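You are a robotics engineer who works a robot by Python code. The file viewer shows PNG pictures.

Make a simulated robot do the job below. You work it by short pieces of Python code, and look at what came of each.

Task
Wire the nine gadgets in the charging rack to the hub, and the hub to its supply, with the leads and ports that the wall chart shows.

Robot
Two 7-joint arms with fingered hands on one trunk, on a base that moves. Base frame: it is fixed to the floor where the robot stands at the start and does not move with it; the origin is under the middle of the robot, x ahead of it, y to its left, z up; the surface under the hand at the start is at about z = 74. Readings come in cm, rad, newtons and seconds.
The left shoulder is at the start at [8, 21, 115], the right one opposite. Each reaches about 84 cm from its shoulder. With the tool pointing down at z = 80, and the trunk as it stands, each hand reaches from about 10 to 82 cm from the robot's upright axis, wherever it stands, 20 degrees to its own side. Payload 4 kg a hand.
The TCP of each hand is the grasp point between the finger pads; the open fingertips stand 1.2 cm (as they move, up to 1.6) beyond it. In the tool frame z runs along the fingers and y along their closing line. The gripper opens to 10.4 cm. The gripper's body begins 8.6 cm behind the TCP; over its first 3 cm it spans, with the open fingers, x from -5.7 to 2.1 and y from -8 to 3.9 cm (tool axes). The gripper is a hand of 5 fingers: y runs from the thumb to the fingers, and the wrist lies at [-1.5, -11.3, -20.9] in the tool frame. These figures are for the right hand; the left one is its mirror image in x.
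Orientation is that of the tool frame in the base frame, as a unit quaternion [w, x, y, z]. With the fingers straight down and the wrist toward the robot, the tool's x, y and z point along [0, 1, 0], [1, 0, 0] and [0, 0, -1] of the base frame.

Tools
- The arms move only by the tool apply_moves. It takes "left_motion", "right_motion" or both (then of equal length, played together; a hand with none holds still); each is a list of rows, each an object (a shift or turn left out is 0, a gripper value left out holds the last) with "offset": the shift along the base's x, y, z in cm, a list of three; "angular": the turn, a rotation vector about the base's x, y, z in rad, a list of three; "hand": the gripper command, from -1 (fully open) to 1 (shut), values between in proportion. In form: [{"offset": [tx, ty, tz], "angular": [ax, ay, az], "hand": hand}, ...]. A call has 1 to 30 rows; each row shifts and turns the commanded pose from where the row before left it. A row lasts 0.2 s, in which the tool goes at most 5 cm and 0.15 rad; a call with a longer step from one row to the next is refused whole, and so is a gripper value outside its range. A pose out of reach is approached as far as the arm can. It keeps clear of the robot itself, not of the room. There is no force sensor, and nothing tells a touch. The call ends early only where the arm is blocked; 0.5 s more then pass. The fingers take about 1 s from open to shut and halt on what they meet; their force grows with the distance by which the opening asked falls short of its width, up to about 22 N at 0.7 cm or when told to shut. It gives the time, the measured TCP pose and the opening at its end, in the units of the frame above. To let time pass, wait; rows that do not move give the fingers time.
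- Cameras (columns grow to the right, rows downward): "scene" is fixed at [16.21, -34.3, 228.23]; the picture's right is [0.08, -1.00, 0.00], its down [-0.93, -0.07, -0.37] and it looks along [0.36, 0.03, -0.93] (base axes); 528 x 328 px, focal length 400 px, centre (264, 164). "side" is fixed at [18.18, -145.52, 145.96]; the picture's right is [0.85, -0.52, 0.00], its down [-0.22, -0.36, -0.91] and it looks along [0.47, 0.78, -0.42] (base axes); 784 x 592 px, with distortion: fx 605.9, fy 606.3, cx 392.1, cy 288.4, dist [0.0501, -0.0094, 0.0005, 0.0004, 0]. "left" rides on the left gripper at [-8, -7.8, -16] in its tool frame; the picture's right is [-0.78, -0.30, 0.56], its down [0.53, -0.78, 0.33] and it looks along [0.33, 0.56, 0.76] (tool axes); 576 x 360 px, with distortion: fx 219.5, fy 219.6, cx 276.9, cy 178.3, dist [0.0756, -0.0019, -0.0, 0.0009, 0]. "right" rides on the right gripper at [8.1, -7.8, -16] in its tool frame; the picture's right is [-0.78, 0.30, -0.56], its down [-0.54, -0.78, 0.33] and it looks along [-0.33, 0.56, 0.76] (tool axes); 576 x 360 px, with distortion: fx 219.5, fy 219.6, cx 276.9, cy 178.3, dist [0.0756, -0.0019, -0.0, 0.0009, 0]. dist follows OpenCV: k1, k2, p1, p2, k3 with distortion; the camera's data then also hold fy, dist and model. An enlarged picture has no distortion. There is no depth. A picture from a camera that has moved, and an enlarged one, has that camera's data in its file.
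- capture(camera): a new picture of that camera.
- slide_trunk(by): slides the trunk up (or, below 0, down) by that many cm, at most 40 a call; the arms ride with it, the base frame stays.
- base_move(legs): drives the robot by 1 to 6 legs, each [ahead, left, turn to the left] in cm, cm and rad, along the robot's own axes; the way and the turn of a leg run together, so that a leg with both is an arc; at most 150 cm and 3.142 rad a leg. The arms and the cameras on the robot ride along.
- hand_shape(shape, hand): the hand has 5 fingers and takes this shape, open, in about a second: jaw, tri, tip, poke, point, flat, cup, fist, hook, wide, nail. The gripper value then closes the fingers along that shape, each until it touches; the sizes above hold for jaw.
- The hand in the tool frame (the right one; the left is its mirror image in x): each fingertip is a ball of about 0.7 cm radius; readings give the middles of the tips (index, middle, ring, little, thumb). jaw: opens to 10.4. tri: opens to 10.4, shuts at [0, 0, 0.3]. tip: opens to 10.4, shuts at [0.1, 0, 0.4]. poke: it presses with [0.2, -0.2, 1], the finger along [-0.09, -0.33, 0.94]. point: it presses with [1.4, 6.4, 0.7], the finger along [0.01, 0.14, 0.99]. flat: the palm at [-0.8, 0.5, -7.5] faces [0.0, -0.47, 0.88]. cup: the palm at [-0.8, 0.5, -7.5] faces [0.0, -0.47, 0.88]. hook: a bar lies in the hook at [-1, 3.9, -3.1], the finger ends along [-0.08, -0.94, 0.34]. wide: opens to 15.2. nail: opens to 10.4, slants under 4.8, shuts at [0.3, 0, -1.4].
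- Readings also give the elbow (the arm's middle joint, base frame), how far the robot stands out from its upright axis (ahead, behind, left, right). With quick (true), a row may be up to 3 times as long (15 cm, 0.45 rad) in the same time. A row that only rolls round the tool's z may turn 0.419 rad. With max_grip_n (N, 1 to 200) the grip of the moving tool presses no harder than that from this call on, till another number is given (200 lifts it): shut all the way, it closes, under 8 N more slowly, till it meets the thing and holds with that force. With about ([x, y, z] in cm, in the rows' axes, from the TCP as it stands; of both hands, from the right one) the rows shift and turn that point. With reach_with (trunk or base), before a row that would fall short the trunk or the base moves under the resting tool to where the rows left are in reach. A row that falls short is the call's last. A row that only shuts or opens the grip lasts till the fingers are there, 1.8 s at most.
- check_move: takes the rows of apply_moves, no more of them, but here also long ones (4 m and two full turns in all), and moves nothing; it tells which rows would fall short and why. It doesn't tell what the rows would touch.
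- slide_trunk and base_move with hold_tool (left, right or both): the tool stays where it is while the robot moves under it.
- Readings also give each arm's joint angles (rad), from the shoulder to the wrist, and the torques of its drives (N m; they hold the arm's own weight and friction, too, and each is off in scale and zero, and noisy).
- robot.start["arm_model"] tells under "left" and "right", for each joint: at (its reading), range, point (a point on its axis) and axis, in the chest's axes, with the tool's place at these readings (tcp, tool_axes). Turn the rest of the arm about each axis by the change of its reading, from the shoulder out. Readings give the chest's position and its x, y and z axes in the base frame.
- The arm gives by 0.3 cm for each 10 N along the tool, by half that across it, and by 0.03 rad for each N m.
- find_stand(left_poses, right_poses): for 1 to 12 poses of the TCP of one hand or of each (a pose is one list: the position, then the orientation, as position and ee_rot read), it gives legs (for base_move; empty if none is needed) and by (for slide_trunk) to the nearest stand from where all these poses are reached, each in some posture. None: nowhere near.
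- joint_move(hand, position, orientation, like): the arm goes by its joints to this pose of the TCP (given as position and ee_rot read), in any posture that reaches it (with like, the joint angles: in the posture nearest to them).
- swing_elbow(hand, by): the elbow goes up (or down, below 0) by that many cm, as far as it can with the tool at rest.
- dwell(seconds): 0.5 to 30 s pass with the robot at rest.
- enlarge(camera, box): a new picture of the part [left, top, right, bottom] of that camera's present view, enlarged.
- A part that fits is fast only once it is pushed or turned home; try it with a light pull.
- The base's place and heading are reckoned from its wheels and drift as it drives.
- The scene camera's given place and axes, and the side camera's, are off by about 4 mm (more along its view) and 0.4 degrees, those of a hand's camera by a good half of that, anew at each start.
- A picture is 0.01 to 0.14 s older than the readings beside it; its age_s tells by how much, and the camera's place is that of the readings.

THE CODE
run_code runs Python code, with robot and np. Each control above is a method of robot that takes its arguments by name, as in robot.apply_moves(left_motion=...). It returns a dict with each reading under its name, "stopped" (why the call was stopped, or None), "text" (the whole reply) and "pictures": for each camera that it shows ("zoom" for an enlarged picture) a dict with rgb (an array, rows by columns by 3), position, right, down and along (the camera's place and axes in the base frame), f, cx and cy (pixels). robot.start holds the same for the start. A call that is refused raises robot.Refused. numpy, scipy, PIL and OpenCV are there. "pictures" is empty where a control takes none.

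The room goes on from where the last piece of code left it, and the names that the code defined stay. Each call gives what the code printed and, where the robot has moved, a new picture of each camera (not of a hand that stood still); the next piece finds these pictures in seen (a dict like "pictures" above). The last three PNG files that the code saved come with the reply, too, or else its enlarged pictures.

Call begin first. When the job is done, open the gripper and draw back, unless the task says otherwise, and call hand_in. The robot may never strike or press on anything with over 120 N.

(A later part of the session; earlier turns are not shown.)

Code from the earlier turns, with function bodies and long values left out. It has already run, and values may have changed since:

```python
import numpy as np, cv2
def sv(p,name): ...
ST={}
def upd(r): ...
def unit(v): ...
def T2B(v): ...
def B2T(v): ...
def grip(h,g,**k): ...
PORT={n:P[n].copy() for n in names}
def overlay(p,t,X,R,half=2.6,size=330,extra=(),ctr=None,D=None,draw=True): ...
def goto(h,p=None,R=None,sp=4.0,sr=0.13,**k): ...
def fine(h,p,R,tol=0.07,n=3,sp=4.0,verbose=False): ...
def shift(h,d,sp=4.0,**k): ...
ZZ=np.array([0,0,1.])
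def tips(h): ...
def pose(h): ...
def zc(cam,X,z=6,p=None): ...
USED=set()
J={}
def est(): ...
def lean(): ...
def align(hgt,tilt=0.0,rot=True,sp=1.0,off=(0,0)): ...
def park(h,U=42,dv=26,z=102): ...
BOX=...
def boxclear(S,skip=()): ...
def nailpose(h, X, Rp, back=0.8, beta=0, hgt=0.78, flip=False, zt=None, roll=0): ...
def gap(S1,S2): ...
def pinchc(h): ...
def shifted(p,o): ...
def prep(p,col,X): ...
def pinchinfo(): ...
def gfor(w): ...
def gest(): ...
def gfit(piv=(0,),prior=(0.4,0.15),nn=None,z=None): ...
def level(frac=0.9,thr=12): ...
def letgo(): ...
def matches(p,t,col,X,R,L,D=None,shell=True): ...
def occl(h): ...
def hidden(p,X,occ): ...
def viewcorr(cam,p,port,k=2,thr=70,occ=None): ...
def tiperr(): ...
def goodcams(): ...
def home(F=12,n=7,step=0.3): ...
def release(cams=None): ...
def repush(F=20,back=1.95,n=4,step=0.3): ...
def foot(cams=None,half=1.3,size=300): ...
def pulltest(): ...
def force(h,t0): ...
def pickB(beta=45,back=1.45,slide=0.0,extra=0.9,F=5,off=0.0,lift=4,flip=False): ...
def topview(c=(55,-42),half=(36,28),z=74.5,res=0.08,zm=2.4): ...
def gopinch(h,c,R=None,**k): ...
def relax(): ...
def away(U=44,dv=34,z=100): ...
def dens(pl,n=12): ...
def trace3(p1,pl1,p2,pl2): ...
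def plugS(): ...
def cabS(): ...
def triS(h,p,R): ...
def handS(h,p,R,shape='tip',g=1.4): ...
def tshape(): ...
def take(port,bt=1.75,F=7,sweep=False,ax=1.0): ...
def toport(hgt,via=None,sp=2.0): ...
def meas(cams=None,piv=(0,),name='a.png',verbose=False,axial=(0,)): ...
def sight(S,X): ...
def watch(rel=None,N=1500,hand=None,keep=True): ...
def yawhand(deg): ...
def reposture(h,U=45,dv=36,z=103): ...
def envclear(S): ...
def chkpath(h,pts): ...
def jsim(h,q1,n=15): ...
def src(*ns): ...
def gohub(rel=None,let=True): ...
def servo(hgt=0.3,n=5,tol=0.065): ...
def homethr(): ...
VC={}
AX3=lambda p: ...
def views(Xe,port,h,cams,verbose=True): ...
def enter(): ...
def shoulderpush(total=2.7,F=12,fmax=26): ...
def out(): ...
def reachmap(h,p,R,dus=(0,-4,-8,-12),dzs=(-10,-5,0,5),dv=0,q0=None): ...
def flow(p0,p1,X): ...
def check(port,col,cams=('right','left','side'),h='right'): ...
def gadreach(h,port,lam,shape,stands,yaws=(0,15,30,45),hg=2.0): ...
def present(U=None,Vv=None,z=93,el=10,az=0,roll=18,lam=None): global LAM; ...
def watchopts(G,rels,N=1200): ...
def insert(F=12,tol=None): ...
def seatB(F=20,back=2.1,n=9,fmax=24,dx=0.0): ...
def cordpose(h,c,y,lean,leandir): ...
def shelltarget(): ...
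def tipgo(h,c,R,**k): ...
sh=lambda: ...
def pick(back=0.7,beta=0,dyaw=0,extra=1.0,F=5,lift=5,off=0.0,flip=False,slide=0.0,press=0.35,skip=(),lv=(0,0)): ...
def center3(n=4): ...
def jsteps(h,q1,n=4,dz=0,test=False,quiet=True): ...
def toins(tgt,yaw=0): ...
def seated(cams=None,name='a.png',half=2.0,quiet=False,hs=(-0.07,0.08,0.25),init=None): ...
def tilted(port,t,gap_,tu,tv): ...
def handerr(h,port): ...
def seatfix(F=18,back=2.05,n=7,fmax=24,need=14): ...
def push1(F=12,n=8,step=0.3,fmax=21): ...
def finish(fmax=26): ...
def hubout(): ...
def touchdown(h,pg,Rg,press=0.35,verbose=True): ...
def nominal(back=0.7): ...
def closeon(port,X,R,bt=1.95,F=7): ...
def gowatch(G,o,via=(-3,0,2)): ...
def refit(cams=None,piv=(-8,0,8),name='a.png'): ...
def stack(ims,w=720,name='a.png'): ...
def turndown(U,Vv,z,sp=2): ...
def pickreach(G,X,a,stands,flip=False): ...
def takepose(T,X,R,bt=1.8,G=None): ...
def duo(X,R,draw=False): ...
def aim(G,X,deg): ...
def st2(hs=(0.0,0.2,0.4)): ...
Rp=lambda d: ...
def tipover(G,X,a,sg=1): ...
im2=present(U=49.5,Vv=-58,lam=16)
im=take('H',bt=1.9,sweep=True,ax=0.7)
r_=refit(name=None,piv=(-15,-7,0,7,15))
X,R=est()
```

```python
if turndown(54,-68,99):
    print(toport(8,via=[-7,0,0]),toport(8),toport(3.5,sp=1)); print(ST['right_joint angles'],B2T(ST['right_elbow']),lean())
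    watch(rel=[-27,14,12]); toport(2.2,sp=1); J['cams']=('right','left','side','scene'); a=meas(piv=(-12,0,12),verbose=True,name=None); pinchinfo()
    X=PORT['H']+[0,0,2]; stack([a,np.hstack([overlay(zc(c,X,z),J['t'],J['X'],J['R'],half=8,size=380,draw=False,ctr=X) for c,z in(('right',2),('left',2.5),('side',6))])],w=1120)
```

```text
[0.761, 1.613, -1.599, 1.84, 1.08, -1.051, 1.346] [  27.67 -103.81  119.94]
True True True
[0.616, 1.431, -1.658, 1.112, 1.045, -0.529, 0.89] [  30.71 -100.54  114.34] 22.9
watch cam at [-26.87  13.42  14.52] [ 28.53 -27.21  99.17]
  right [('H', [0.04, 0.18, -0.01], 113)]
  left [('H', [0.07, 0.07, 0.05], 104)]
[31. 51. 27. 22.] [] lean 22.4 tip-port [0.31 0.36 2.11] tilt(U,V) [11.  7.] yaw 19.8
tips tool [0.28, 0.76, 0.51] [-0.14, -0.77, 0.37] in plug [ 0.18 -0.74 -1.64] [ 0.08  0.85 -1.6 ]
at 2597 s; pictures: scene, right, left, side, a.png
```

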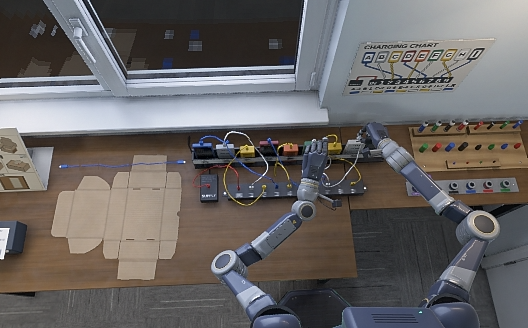

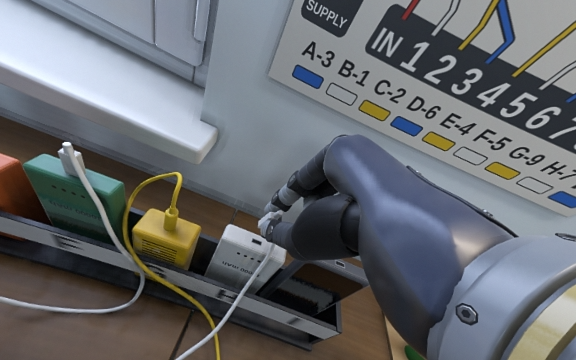

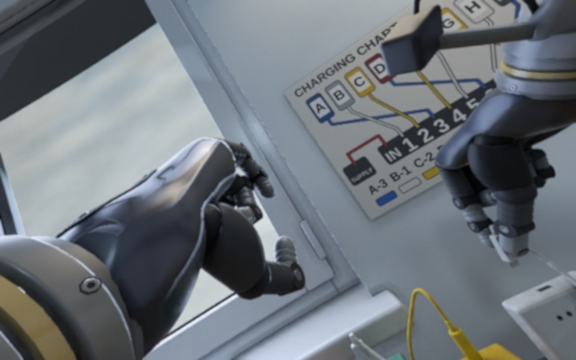

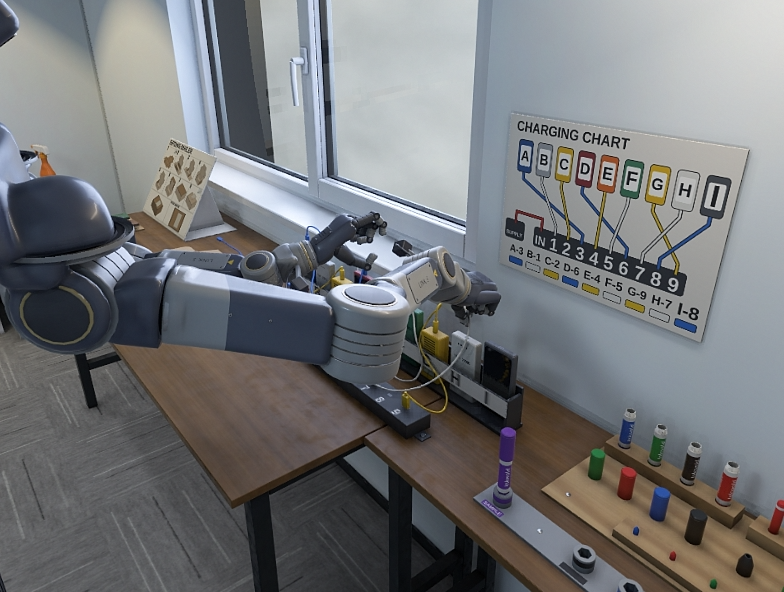

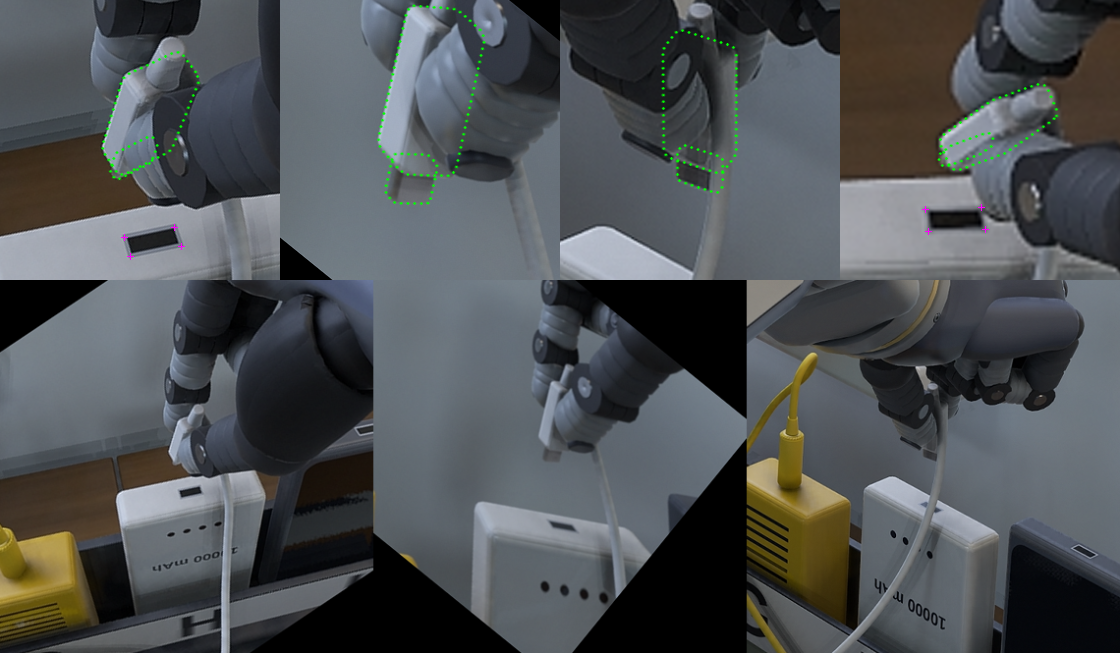

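```python
align(1.5); a=meas(piv=(-6,0,6),verbose=True,name=None); pinchinfo(); print(ST['right_joint angles'],boxclear(handS('right',pose('right')[0]-[0,0,2.2],pose('right')[1],'tip',1.9),skip=('H',)))
X=PORT['H']+[0,0,2]; stack([a,np.hstack([overlay(zc(c,X,z),J['t'],J['X'],J['R'],half=8,size=380,draw=False,ctr=X) for c,z in(('right',2),('left',2.5),('side',6))])],w=1120)
```

```text
right [('H', [-0.11, 0.2, -0.11], 124)]
  left [('H', [0.05, 0.09, 0.01], 111)]
[32. 70. 31.  5.] [] lean 10.4 tip-port [-0.1  -0.1   1.65] tilt(U,V) [0.4 0.2] yaw -2.1
tips tool [0.28, 0.76, 0.51] [-0.14, -0.77, 0.37] in plug [ 0.19 -1.02 -1.73] [ 0.15  0.57 -1.69]
[0.386, 1.482, -1.674, 0.948, 0.955, -0.934, 1.22] {'I': 2.97, 'rackback': 4.74, 'G': 6.22, 'rack': 7.17}
at 2599 s; pictures: scene, right, side, a.png
```

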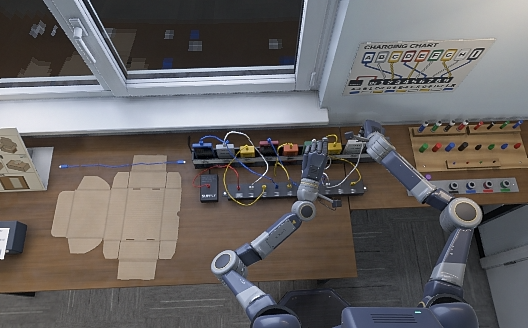

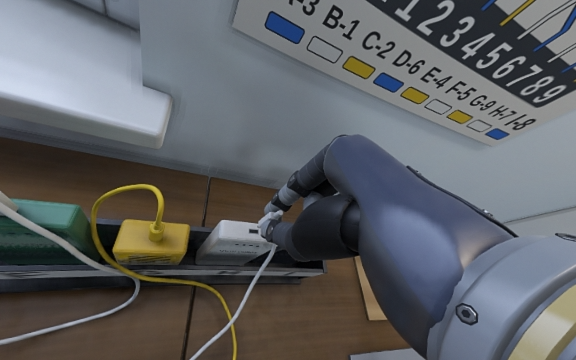

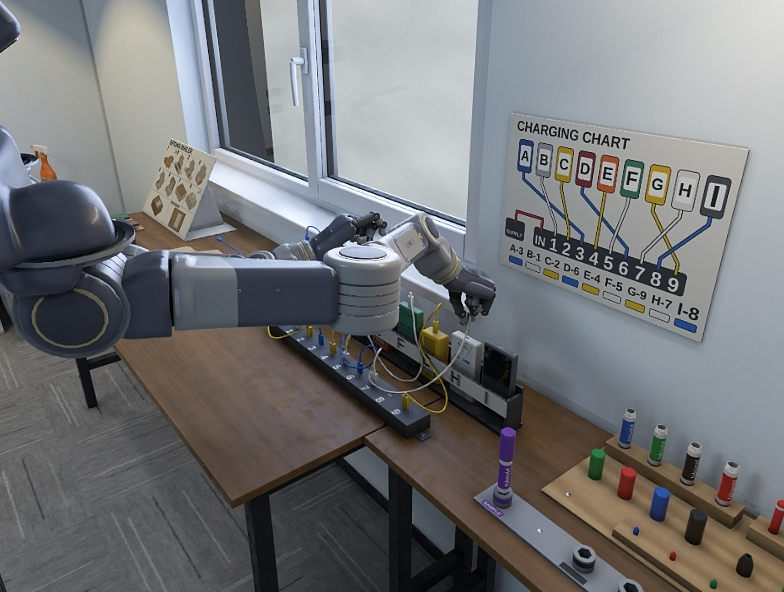

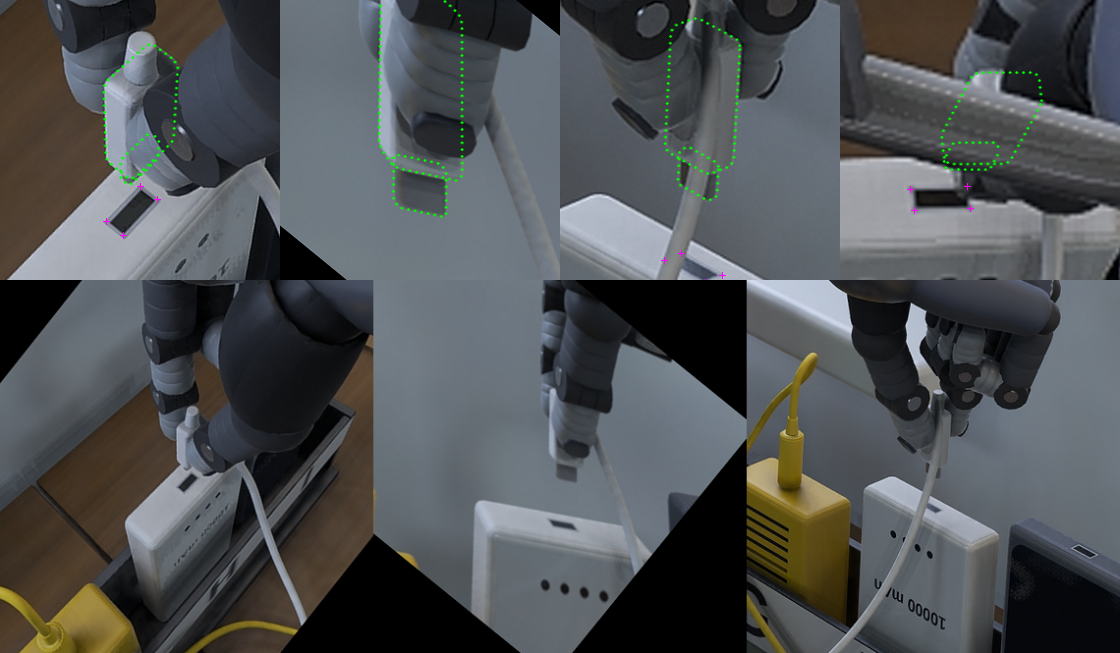

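```python
ok=insert(F=12)
```

```text
[36. 59. 32.] ['nocorr'] lean 10.0 tip-port [-0.07  0.14  0.17] tilt(U,V) [-2.1  1.4] yaw -6.0
[30. 56. 38.] ['nocorr'] lean 10.6 tip-port [0.06 0.16 0.35] tilt(U,V) [0.7 0. ] yaw 4.3
[29. 68. 31.] ['nocorr'] lean 9.8 tip-port [ 0.02 -0.19  0.36] tilt(U,V) [ 0.7 -0.5] yaw 2.1
[29. 65. 39.] ['nocorr'] lean 9.8 tip-port [-0.07 -0.01  0.28] tilt(U,V) [ 0.9 -1. ] yaw 3.5
[30. 69. 39.] ['nocorr'] lean 9.8 tip-port [-0.01 -0.07  0.1 ] tilt(U,V) [ 2.3 -0.9] yaw 3.4
[26. 48. 30.] ['nocorr'] lean 9.9 tip-port [ 0.   -0.04 -0.16] tilt(U,V) [-0.1 -2.7] yaw 2.6
[26. 48. 30.] ['nocorr'] lean 9.9 tip-port [-0.   -0.05 -0.17] tilt(U,V) [-0.3 -2.3] yaw 0.7
   gap 0.48 f [ 5.8  1.  -8.6] pinch [ 0.2   0.   -1.66]
[26. 44. 25.] ['nocorr'] lean 10.2 tip-port [-0.   -0.02 -0.27] tilt(U,V) [-0.  -3.7] yaw 2.4
   gap 0.38 f [  5.2  -0.3 -12.3] pinch [ 0.17  0.09 -1.75]
[30. 43. 21.] ['nocorr'] lean 10.3 tip-port [ 0.  -0.  -0.4] tilt(U,V) [-2.4 -1.4] yaw 5.2
   gap 0.25 f [  5.1  -0.5 -13. ] pinch [ 0.27  0.   -1.64]
[24. 33. 12.] ['nocorr'] lean 10.3 tip-port [ 0.1   0.02 -0.64] tilt(U,V) [ 0.3 -1. ] yaw 31.9
   gap 0.01 f [  2.9  -0.2 -13.6] pinch [ 0.15  0.28 -1.5 ]
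[25. 33.  9.] ['nocorr'] lean 10.3 tip-port [ 0.13  0.04 -0.64] tilt(U,V) [ 0.3 -0.9] yaw 33.8
   gap 0.01 f [  3.5  -0.3 -15.6] pinch [ 0.13  0.32 -1.48]
seated: gap -0.04 [39. 31. 23.] tip-port [-0.04  0.01 -0.69] tilt(U,V) [-0.4  0.5] yaw 3.4
insert True
at 2610 s; pictures: scene, right, side, a.png
```

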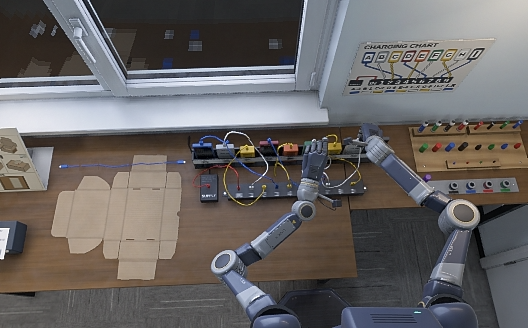

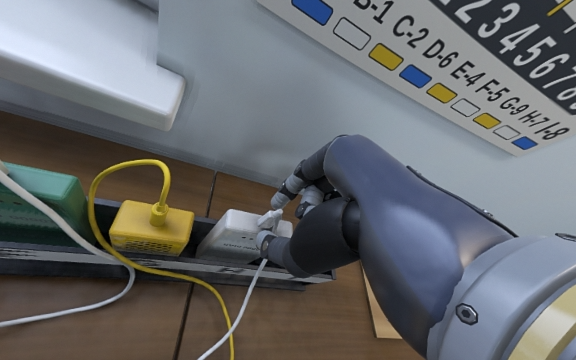

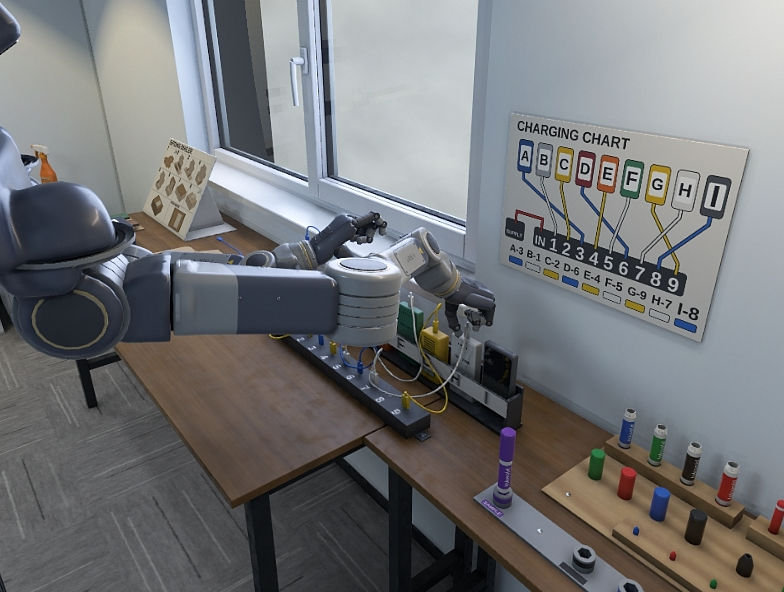

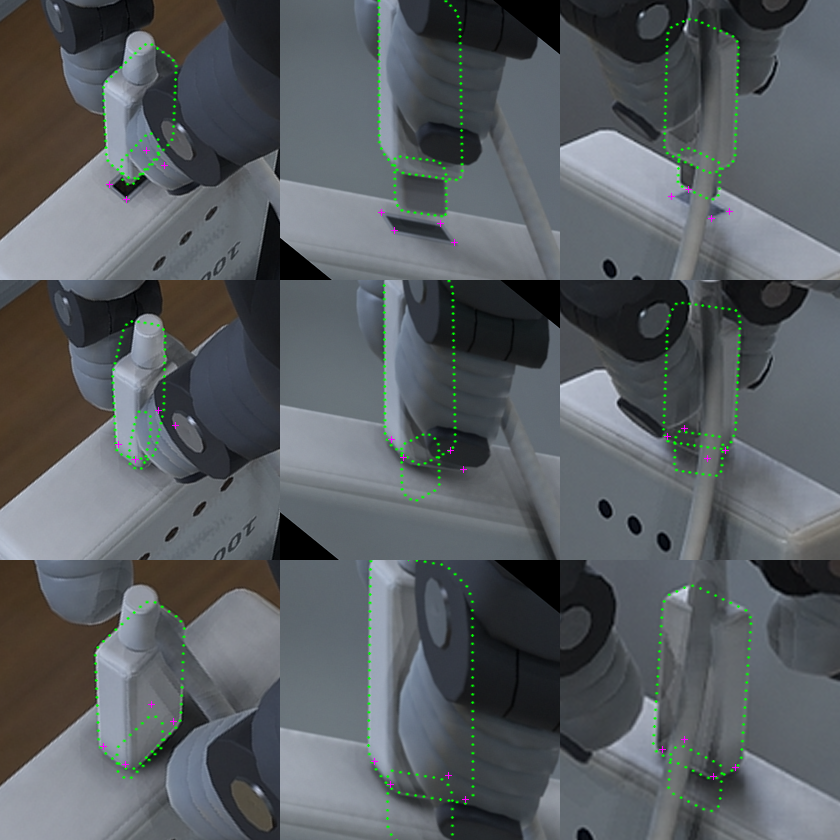

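```python
shift('right',T2B([0,0,2.5]),sp=1); shift('right',T2B([0,-1,4]),sp=2); im=seated(name=None); USED.add('H')
ps=[zc(c,PORT['H']+[0,0,0.5],6) for c in('left','side')]
stack([im,np.hstack([overlay(p,'C',J['X'],J['R'],half=1.4,size=420,draw=False,ctr=PORT['H']+[0,0,0.5]) for p in ps])],w=840)
shift('right',T2B([-14,-3,5]),sp=3); shift('left',T2B([-10,8,3]),sp=3); park('left',U=44,dv=26,z=103); park('right',U=44,dv=26); print(ST['left_joint angles'],ST['right_joint angles'])
sv(topview(c=(64,-66),half=(22,16),res=0.05,zm=3.6),'b.png')
```

```text
seated: gap -0.05 [38. 50. 41.] tip-port [-0.02 -0.   -0.7 ] tilt(U,V) [-0.4  0.1] yaw 4.0
[1.372, 1.803, -1.45, 2.166, 1.33, -1.1, 0.918] [1.419, 1.765, -1.468, 2.182, 1.292, -1.105, 0.923]
at 2621 s; pictures: scene, right, left, side, a.png, b.png
```

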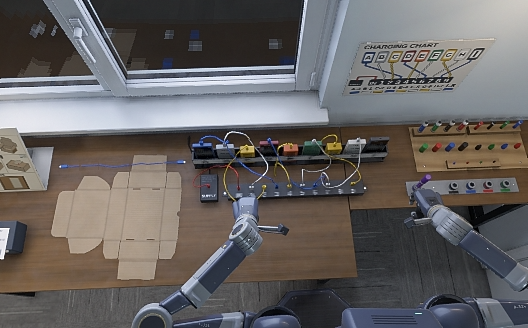

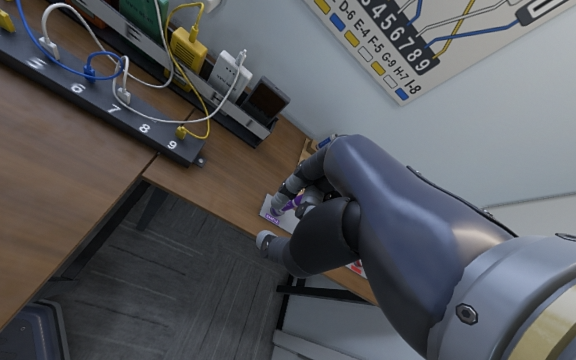

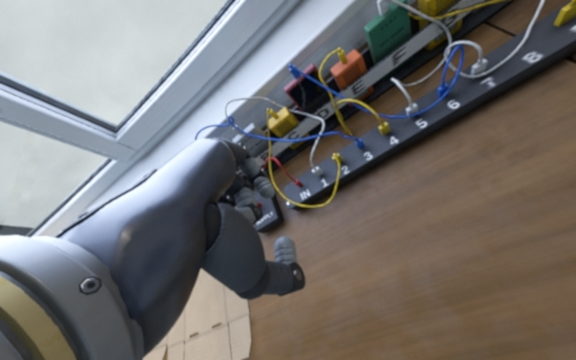

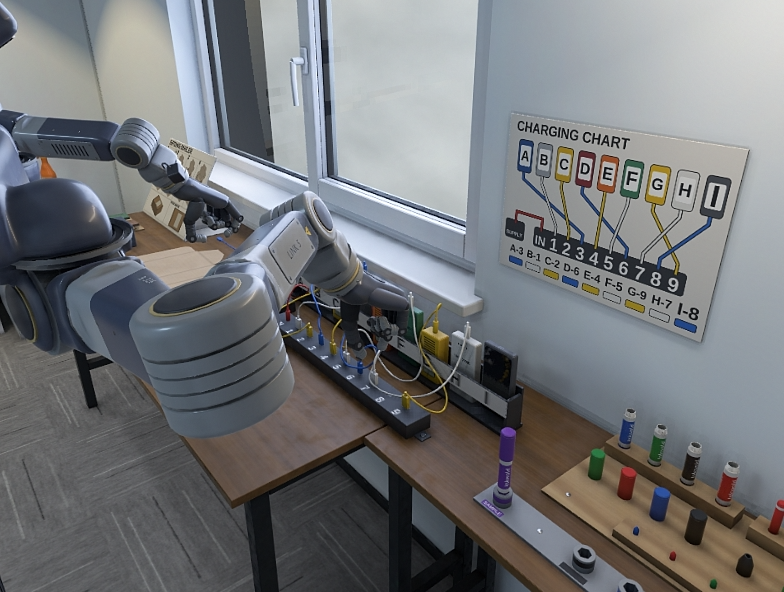

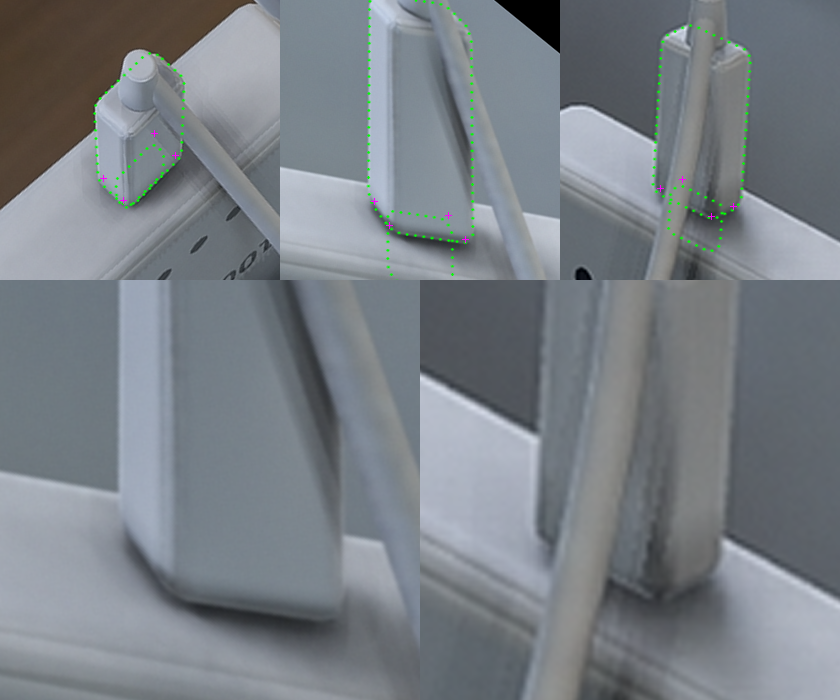

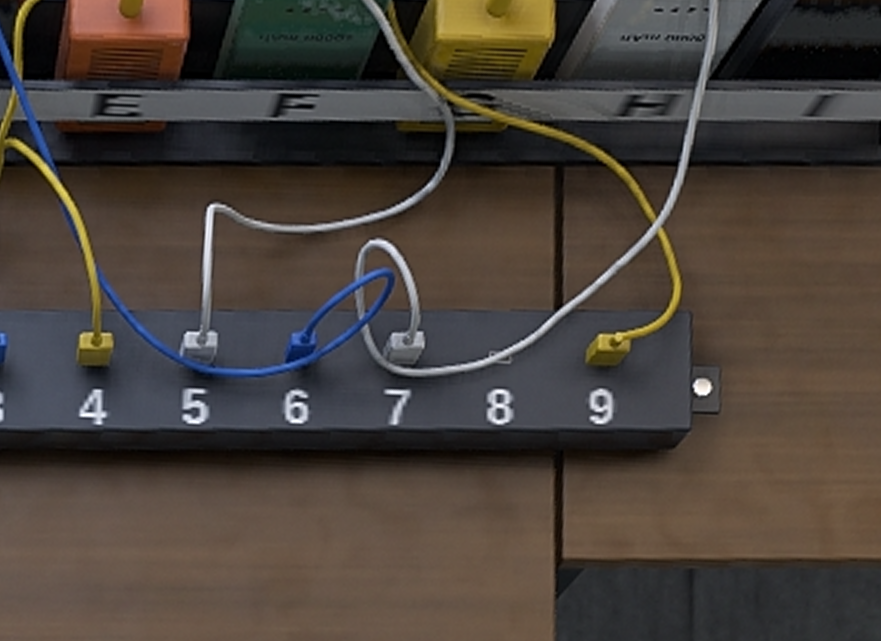

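```python
X=PORT['8']+T2B([2,0,2])
ps={c:zc(c,X,z) for c,z in(('right',4),('left',4),('side',6),('scene',6))}
for c,p in ps.items(): print(c,p['rgb'].shape,B2T(p['position']))
sv(np.vstack([np.hstack([cv2.resize(ps[c]['rgb'],(576,360)) for c in('right','left')]),np.hstack([cv2.resize(ps[c]['rgb'],(576,360)) for c in('side','scene')])]),'a.png')
sv(ps['side']['rgb'],'b.png'); sv(ps['right']['rgb'],'c.png')
```

```text
right (358, 576, 3) [ 36.66 -78.06 117.9 ]
left (358, 576, 3) [ 36.2  -41.98 119.03]
side (591, 784, 3) [   0.29 -146.57  145.92]
scene (328, 528, 3) [ 11.04 -36.13 227.7 ]
at 2621 s; pictures: a.png, b.png, c.png
```

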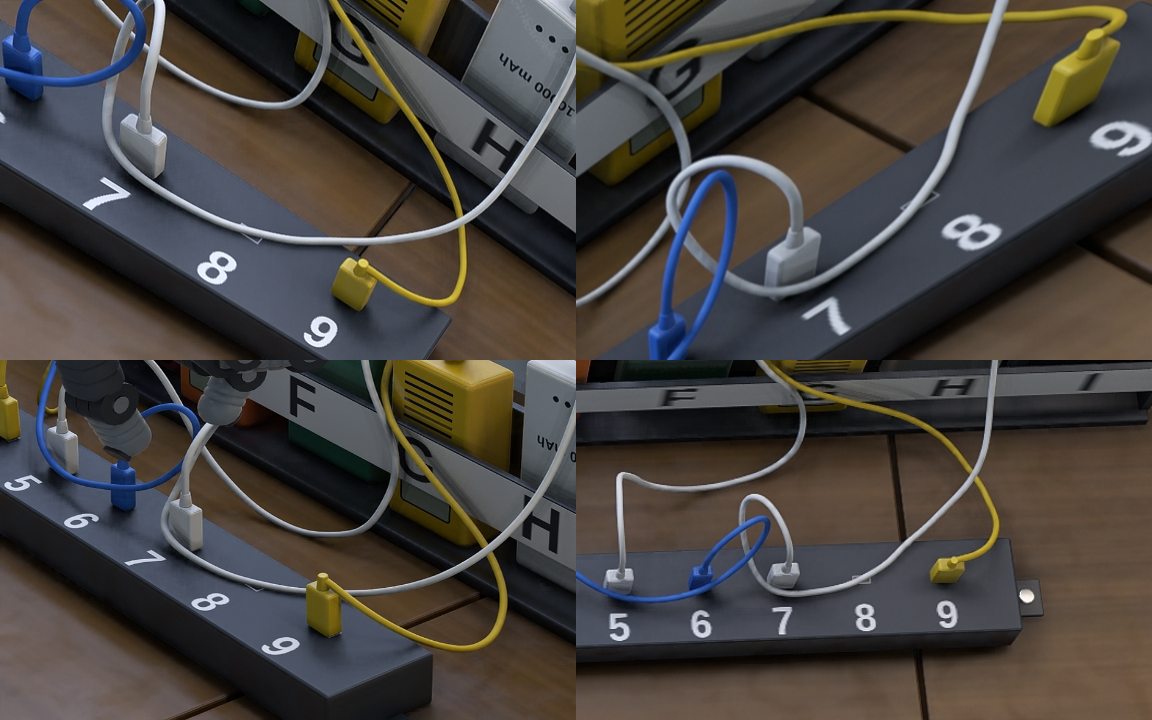

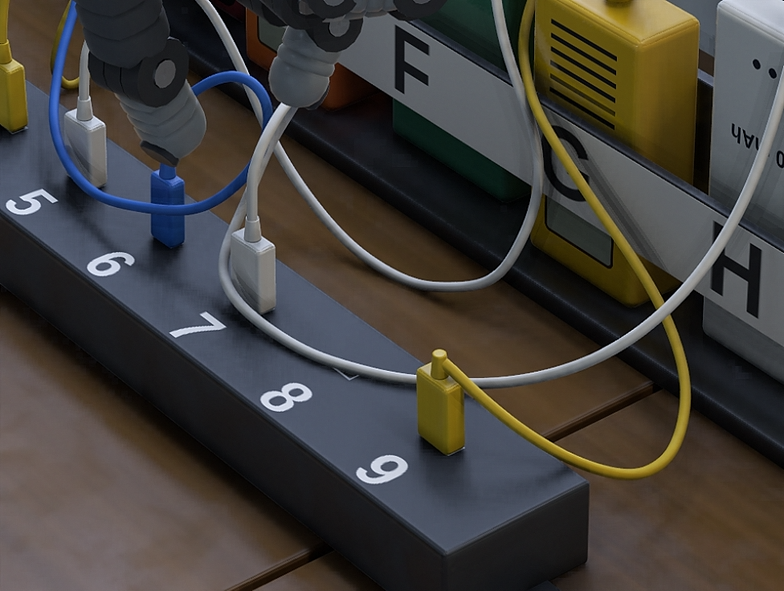

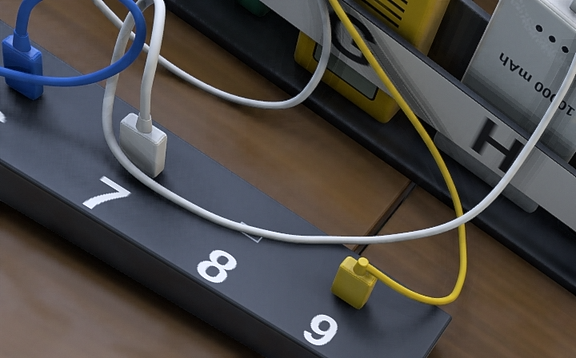

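```python
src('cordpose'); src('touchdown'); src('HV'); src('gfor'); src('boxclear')
cp=trace3(ps['right'],[(108,120),(118,160),(160,193),(200,216),(245,232),(300,240),(380,240),(440,230),(480,205),(530,145)],ps['side'],[(224,265),(235,300),(265,333),(305,355),(345,368),(390,377),(470,382),(560,370),(640,335),(735,215)])
print(np.array([B2T(p) for p in cp[::4]]).round(1), B2T(PORT['8']))
```

```text
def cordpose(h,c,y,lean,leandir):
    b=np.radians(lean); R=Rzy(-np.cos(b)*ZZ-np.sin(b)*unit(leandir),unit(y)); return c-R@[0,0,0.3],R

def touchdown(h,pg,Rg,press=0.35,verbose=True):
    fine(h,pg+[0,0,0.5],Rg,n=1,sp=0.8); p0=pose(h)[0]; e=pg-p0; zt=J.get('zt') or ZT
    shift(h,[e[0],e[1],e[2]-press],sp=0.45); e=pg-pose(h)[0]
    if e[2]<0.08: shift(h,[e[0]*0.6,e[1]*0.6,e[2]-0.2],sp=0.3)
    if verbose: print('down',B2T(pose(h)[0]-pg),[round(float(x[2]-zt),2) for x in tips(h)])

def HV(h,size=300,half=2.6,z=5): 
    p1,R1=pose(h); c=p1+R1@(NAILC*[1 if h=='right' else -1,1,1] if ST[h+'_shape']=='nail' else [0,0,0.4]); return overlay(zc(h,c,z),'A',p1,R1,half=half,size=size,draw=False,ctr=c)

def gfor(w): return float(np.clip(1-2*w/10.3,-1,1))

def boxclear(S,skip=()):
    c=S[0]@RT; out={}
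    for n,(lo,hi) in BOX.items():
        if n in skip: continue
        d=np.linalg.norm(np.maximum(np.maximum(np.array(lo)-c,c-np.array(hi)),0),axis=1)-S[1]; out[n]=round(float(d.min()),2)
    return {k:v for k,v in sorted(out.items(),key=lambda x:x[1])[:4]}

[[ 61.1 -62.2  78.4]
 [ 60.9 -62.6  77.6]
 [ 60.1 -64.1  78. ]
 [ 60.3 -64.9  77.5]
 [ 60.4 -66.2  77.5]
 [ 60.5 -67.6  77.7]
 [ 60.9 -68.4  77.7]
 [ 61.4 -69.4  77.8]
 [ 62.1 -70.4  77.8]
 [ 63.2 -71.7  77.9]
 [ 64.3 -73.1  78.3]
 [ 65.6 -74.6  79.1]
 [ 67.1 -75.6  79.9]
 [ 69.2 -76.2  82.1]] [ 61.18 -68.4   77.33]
at 2621 s; pictures: none, as the robot has not moved
```

```python
h='right'; upd(robot.hand_shape(shape='nail',hand=h)); grip(h,gfor(1.7))
zh=PORT['8'][2]; cX=T2B([61.15,-68.9,zh]); a=T2B(unit([0.42,-0.9,0])); x=unit(np.cross(ZZ,a)); Rp_=np.c_[x,np.cross(a,x),a]
for be in(0,-8,-15):
    pg,Rg=nailpose(h,cX.copy(),Rp_,back=0,beta=be,zt=zh)
    print(be,[ (round(gap(handS(h,pg+T2B(d),Rg,'nail',1.55),plugS()),2),boxclear(handS(h,pg+T2B(d),Rg,'nail',1.55),skip=('hub','table','table2'))) for d in([0,0,0],[3.3,1,0])],chkpath(h,[(pg+[0,0,10],Rg),(pg,Rg)]))
```

```text
0 [(0.09, {'rack': 5.78, 'G': 7.11, 'H': 8.16, 'F': 9.75}), (1.75, {'rack': 2.48, 'G': 3.8, 'H': 5.02, 'rackback': 6.46})] every row is in reach
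-8 [(0.58, {'rack': 5.92, 'G': 7.26, 'H': 8.71, 'F': 9.71}), (2.08, {'rack': 2.62, 'G': 3.96, 'H': 5.54, 'F': 6.41})] every row is in reach
-15 [(1.08, {'rack': 6.05, 'G': 7.39, 'H': 9.16, 'F': 9.68}), (2.21, {'rack': 2.75, 'G': 4.09, 'H': 6.12, 'F': 6.35})] every row is in reach
at 2625 s; pictures: scene, right, side
```

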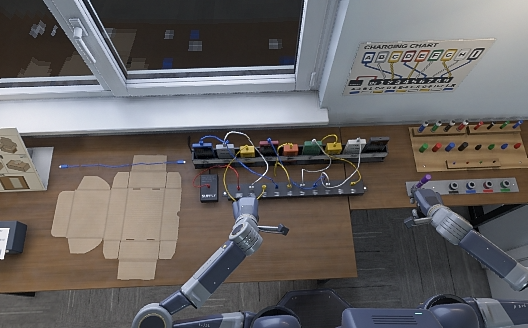

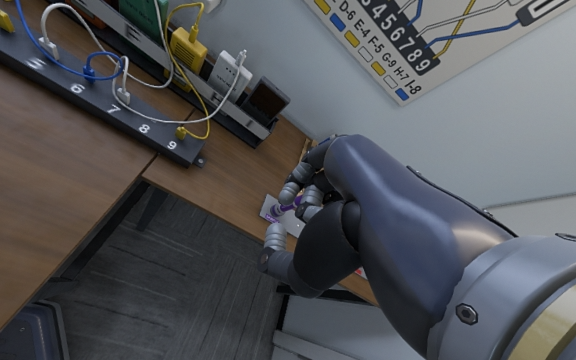

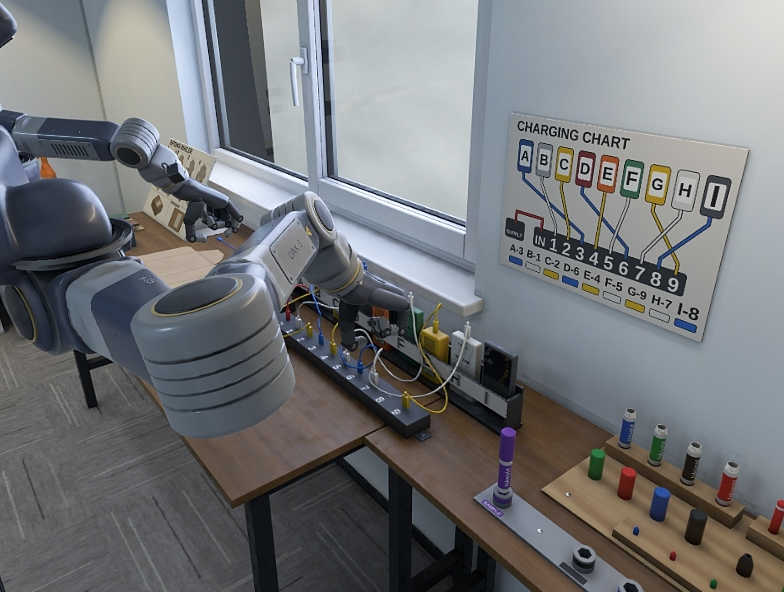

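```python
pg,Rg=nailpose(h,cX.copy(),Rp_,back=0,beta=-12,zt=zh)
goto(h,pg+T2B([-6,-2,16]),Rg); goto(h,pg+T2B([-2,-1,7]),Rg,sp=2); fine(h,pg+[0,0,1.2],Rg,n=2,sp=1)
def tri3(X,cams=(('right',4),('left',6),('side',6)),half=4,size=380): return np.hstack([overlay(zc(c,X,z),'C',X,np.eye(3),half=half,size=size,draw=False,ctr=X,extra=tips(h)) for c,z in cams])
stack([tri3(cX+[0,0,1])],w=1140)
```

```text
at 2631 s; pictures: scene, right, side, a.png
```

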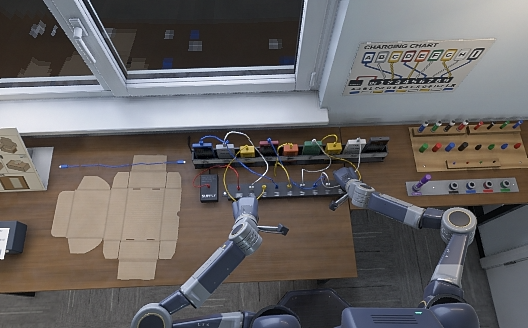

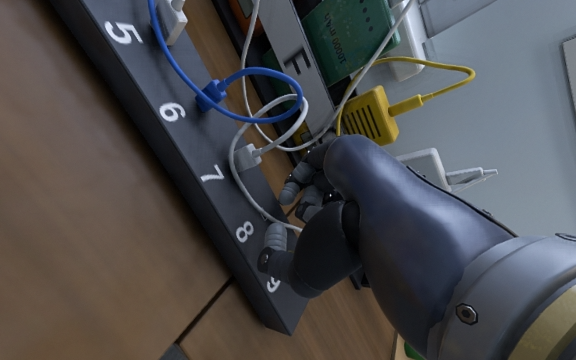

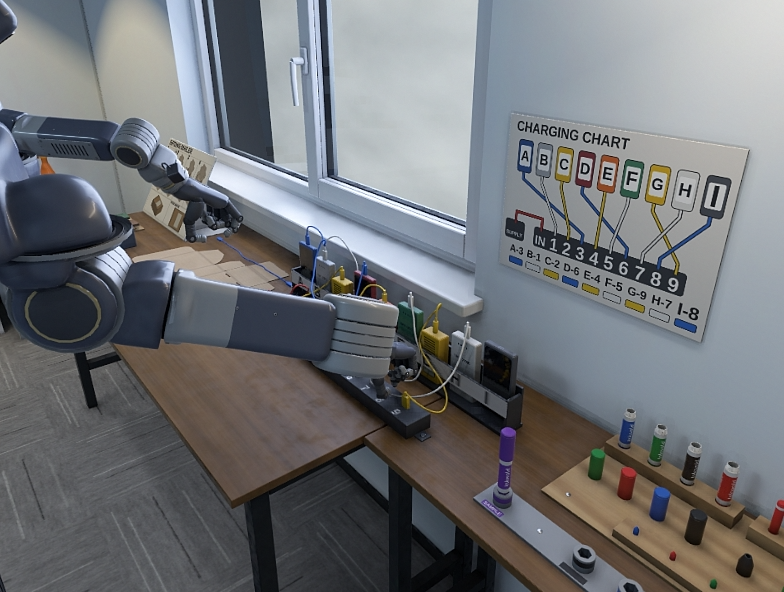

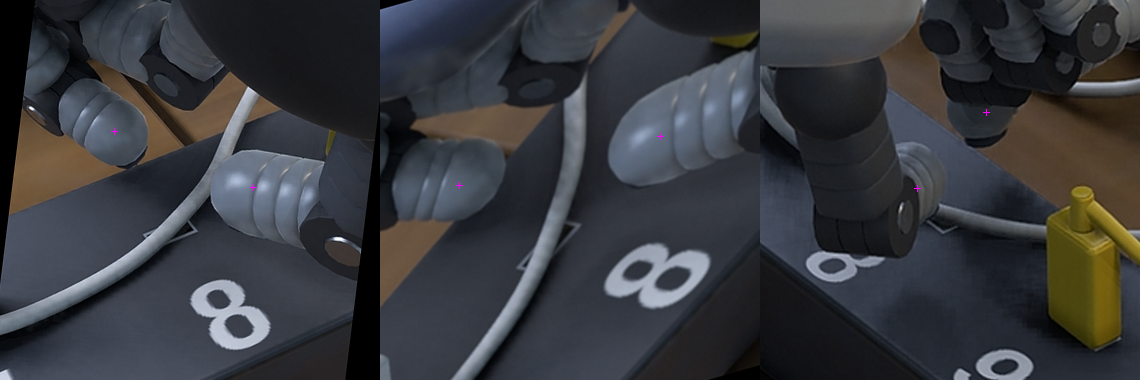

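```python
J['zt']=zh; touchdown(h,pg,Rg,press=0.2); grip(h,1.0,max_grip_n=4); upd(robot.dwell(seconds=0.5)); print(ST['right_opening'],ST['right_fingertips'][0],ST['right_fingertips'][4])
shift(h,[0,0,0.9],sp=0.5); a=tri3(cX+[0,0,1]); shift(h,T2B([1.5,0.4,0]),sp=0.5); b=tri3(cX+T2B([1,0,1])); stack([a,b],w=1140)
```

```text
down [ 0.03 -0.07 -0.21] [0.54, 0.64]
1.51 [0.28, 1.46, -1.44] [0.14, -1.16, -1.59]
at 2637 s; pictures: scene, right, side, a.png
```

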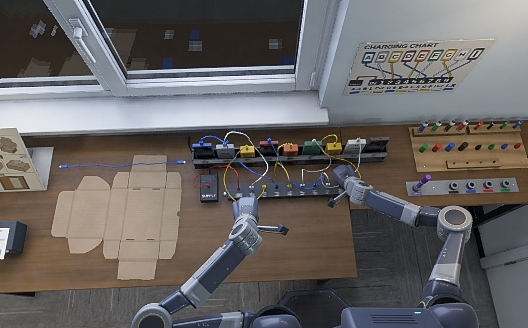

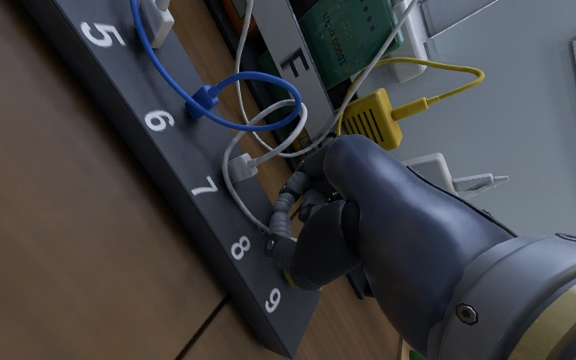

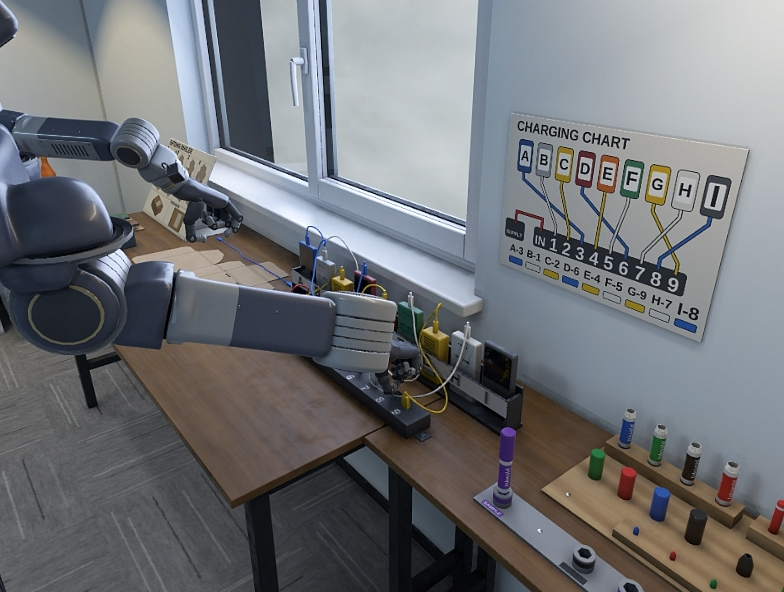

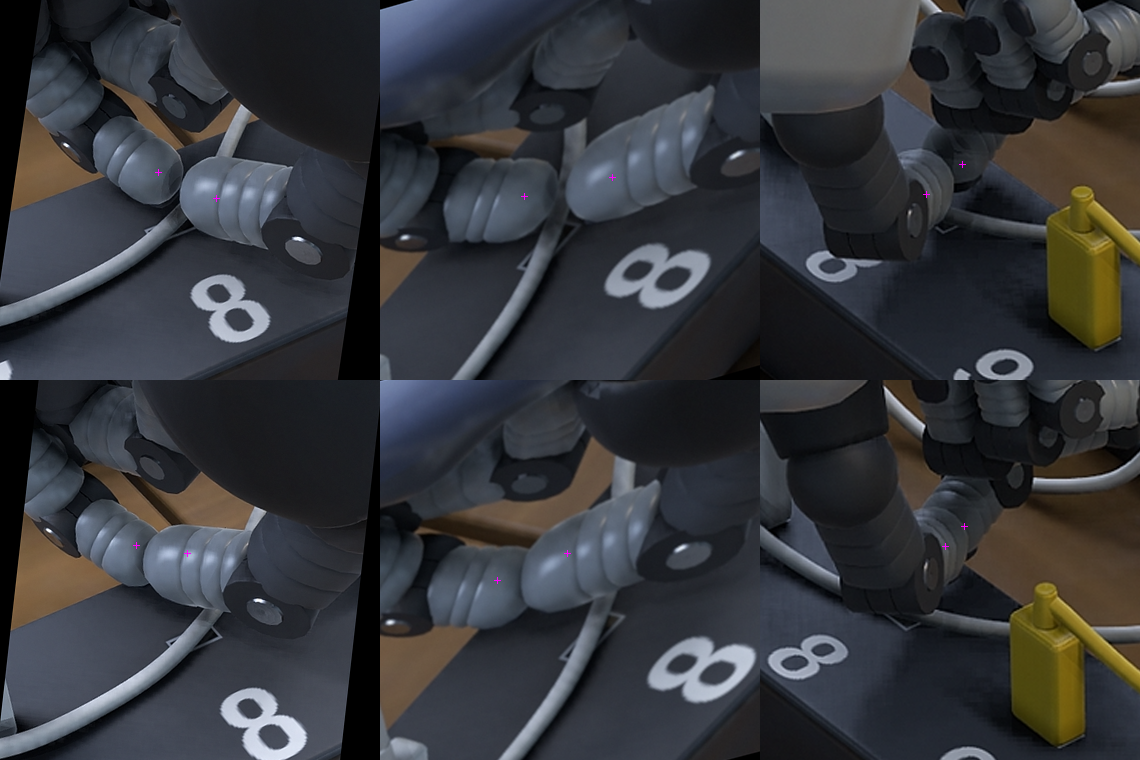

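```python
shift(h,[0,0,0.5]); grip(h,gfor(1.5)); fine(h,pg+[0,0,1.0],Rg,n=1,sp=1); fine(h,pg+[0,0,0.35],Rg,n=1,sp=0.5); shift(h,pg-pose(h)[0]-[0,0,0.05],sp=0.3); print([round(float(x[2]-zh),2) for x in tips(h)])
grip(h,1.0,max_grip_n=7); upd(robot.dwell(seconds=1.0)); print(ST['right_opening'],ST['right_fingertips'][0],ST['right_fingertips'][4]); a=tri3(cX+[0,0,1])
shift(h,[0,0,0.8],sp=0.5); b=tri3(cX+[0,0,1]); print(ST['right_opening']); stack([a,b],w=1140)
```

```text
[0.8, 0.76]
0.0 [0.38, 0.32, -1.32] [0.26, -0.77, -1.42]
0.0
at 2646 s; pictures: scene, right, side, a.png
```

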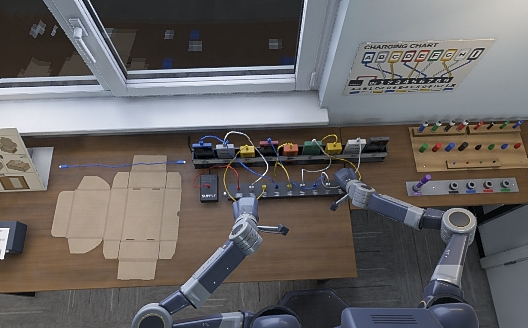

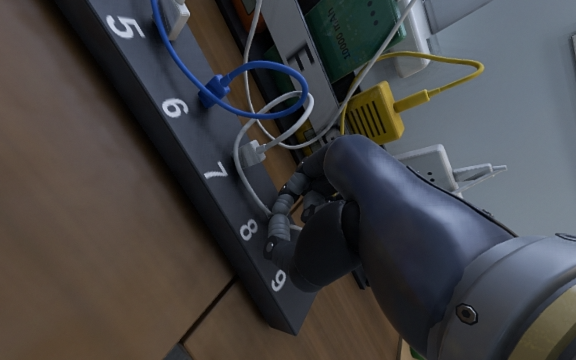

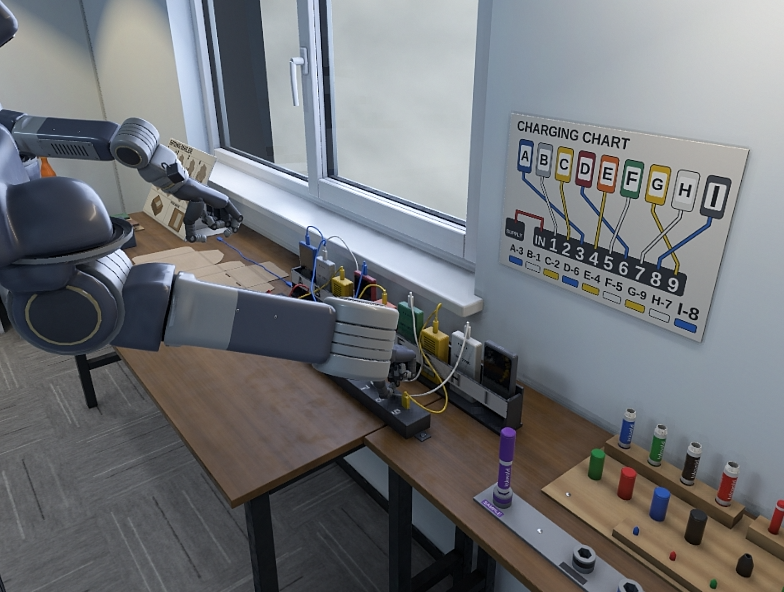

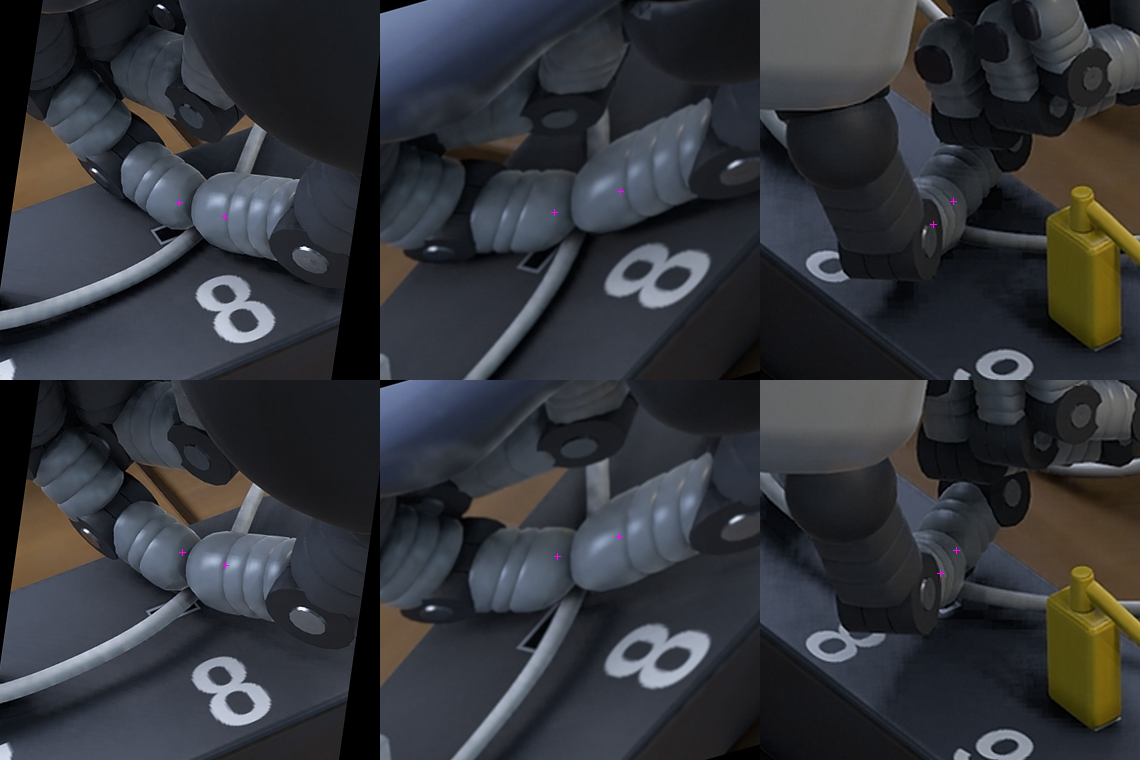

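```python
t0=np.array(ST[h+'_joint torques']); shift(h,T2B([3.6,0.9,-0.2]),sp=0.5); shift(h,T2B([0.2,0,-0.9]),sp=0.4); print(force(h,t0),B2T(pinchc(h)),BOX['hub'])
a=tri3(cX+T2B([2,1,1]),half=6); stack([a],w=1140)
```

```text
[ 0.2 -0.1 -0.1] [ 65.01 -68.13  77.77] ([57.9, -78, 74], [63.5, -24.1, 77.35])
at 2649 s; pictures: scene, right, side, a.png
```

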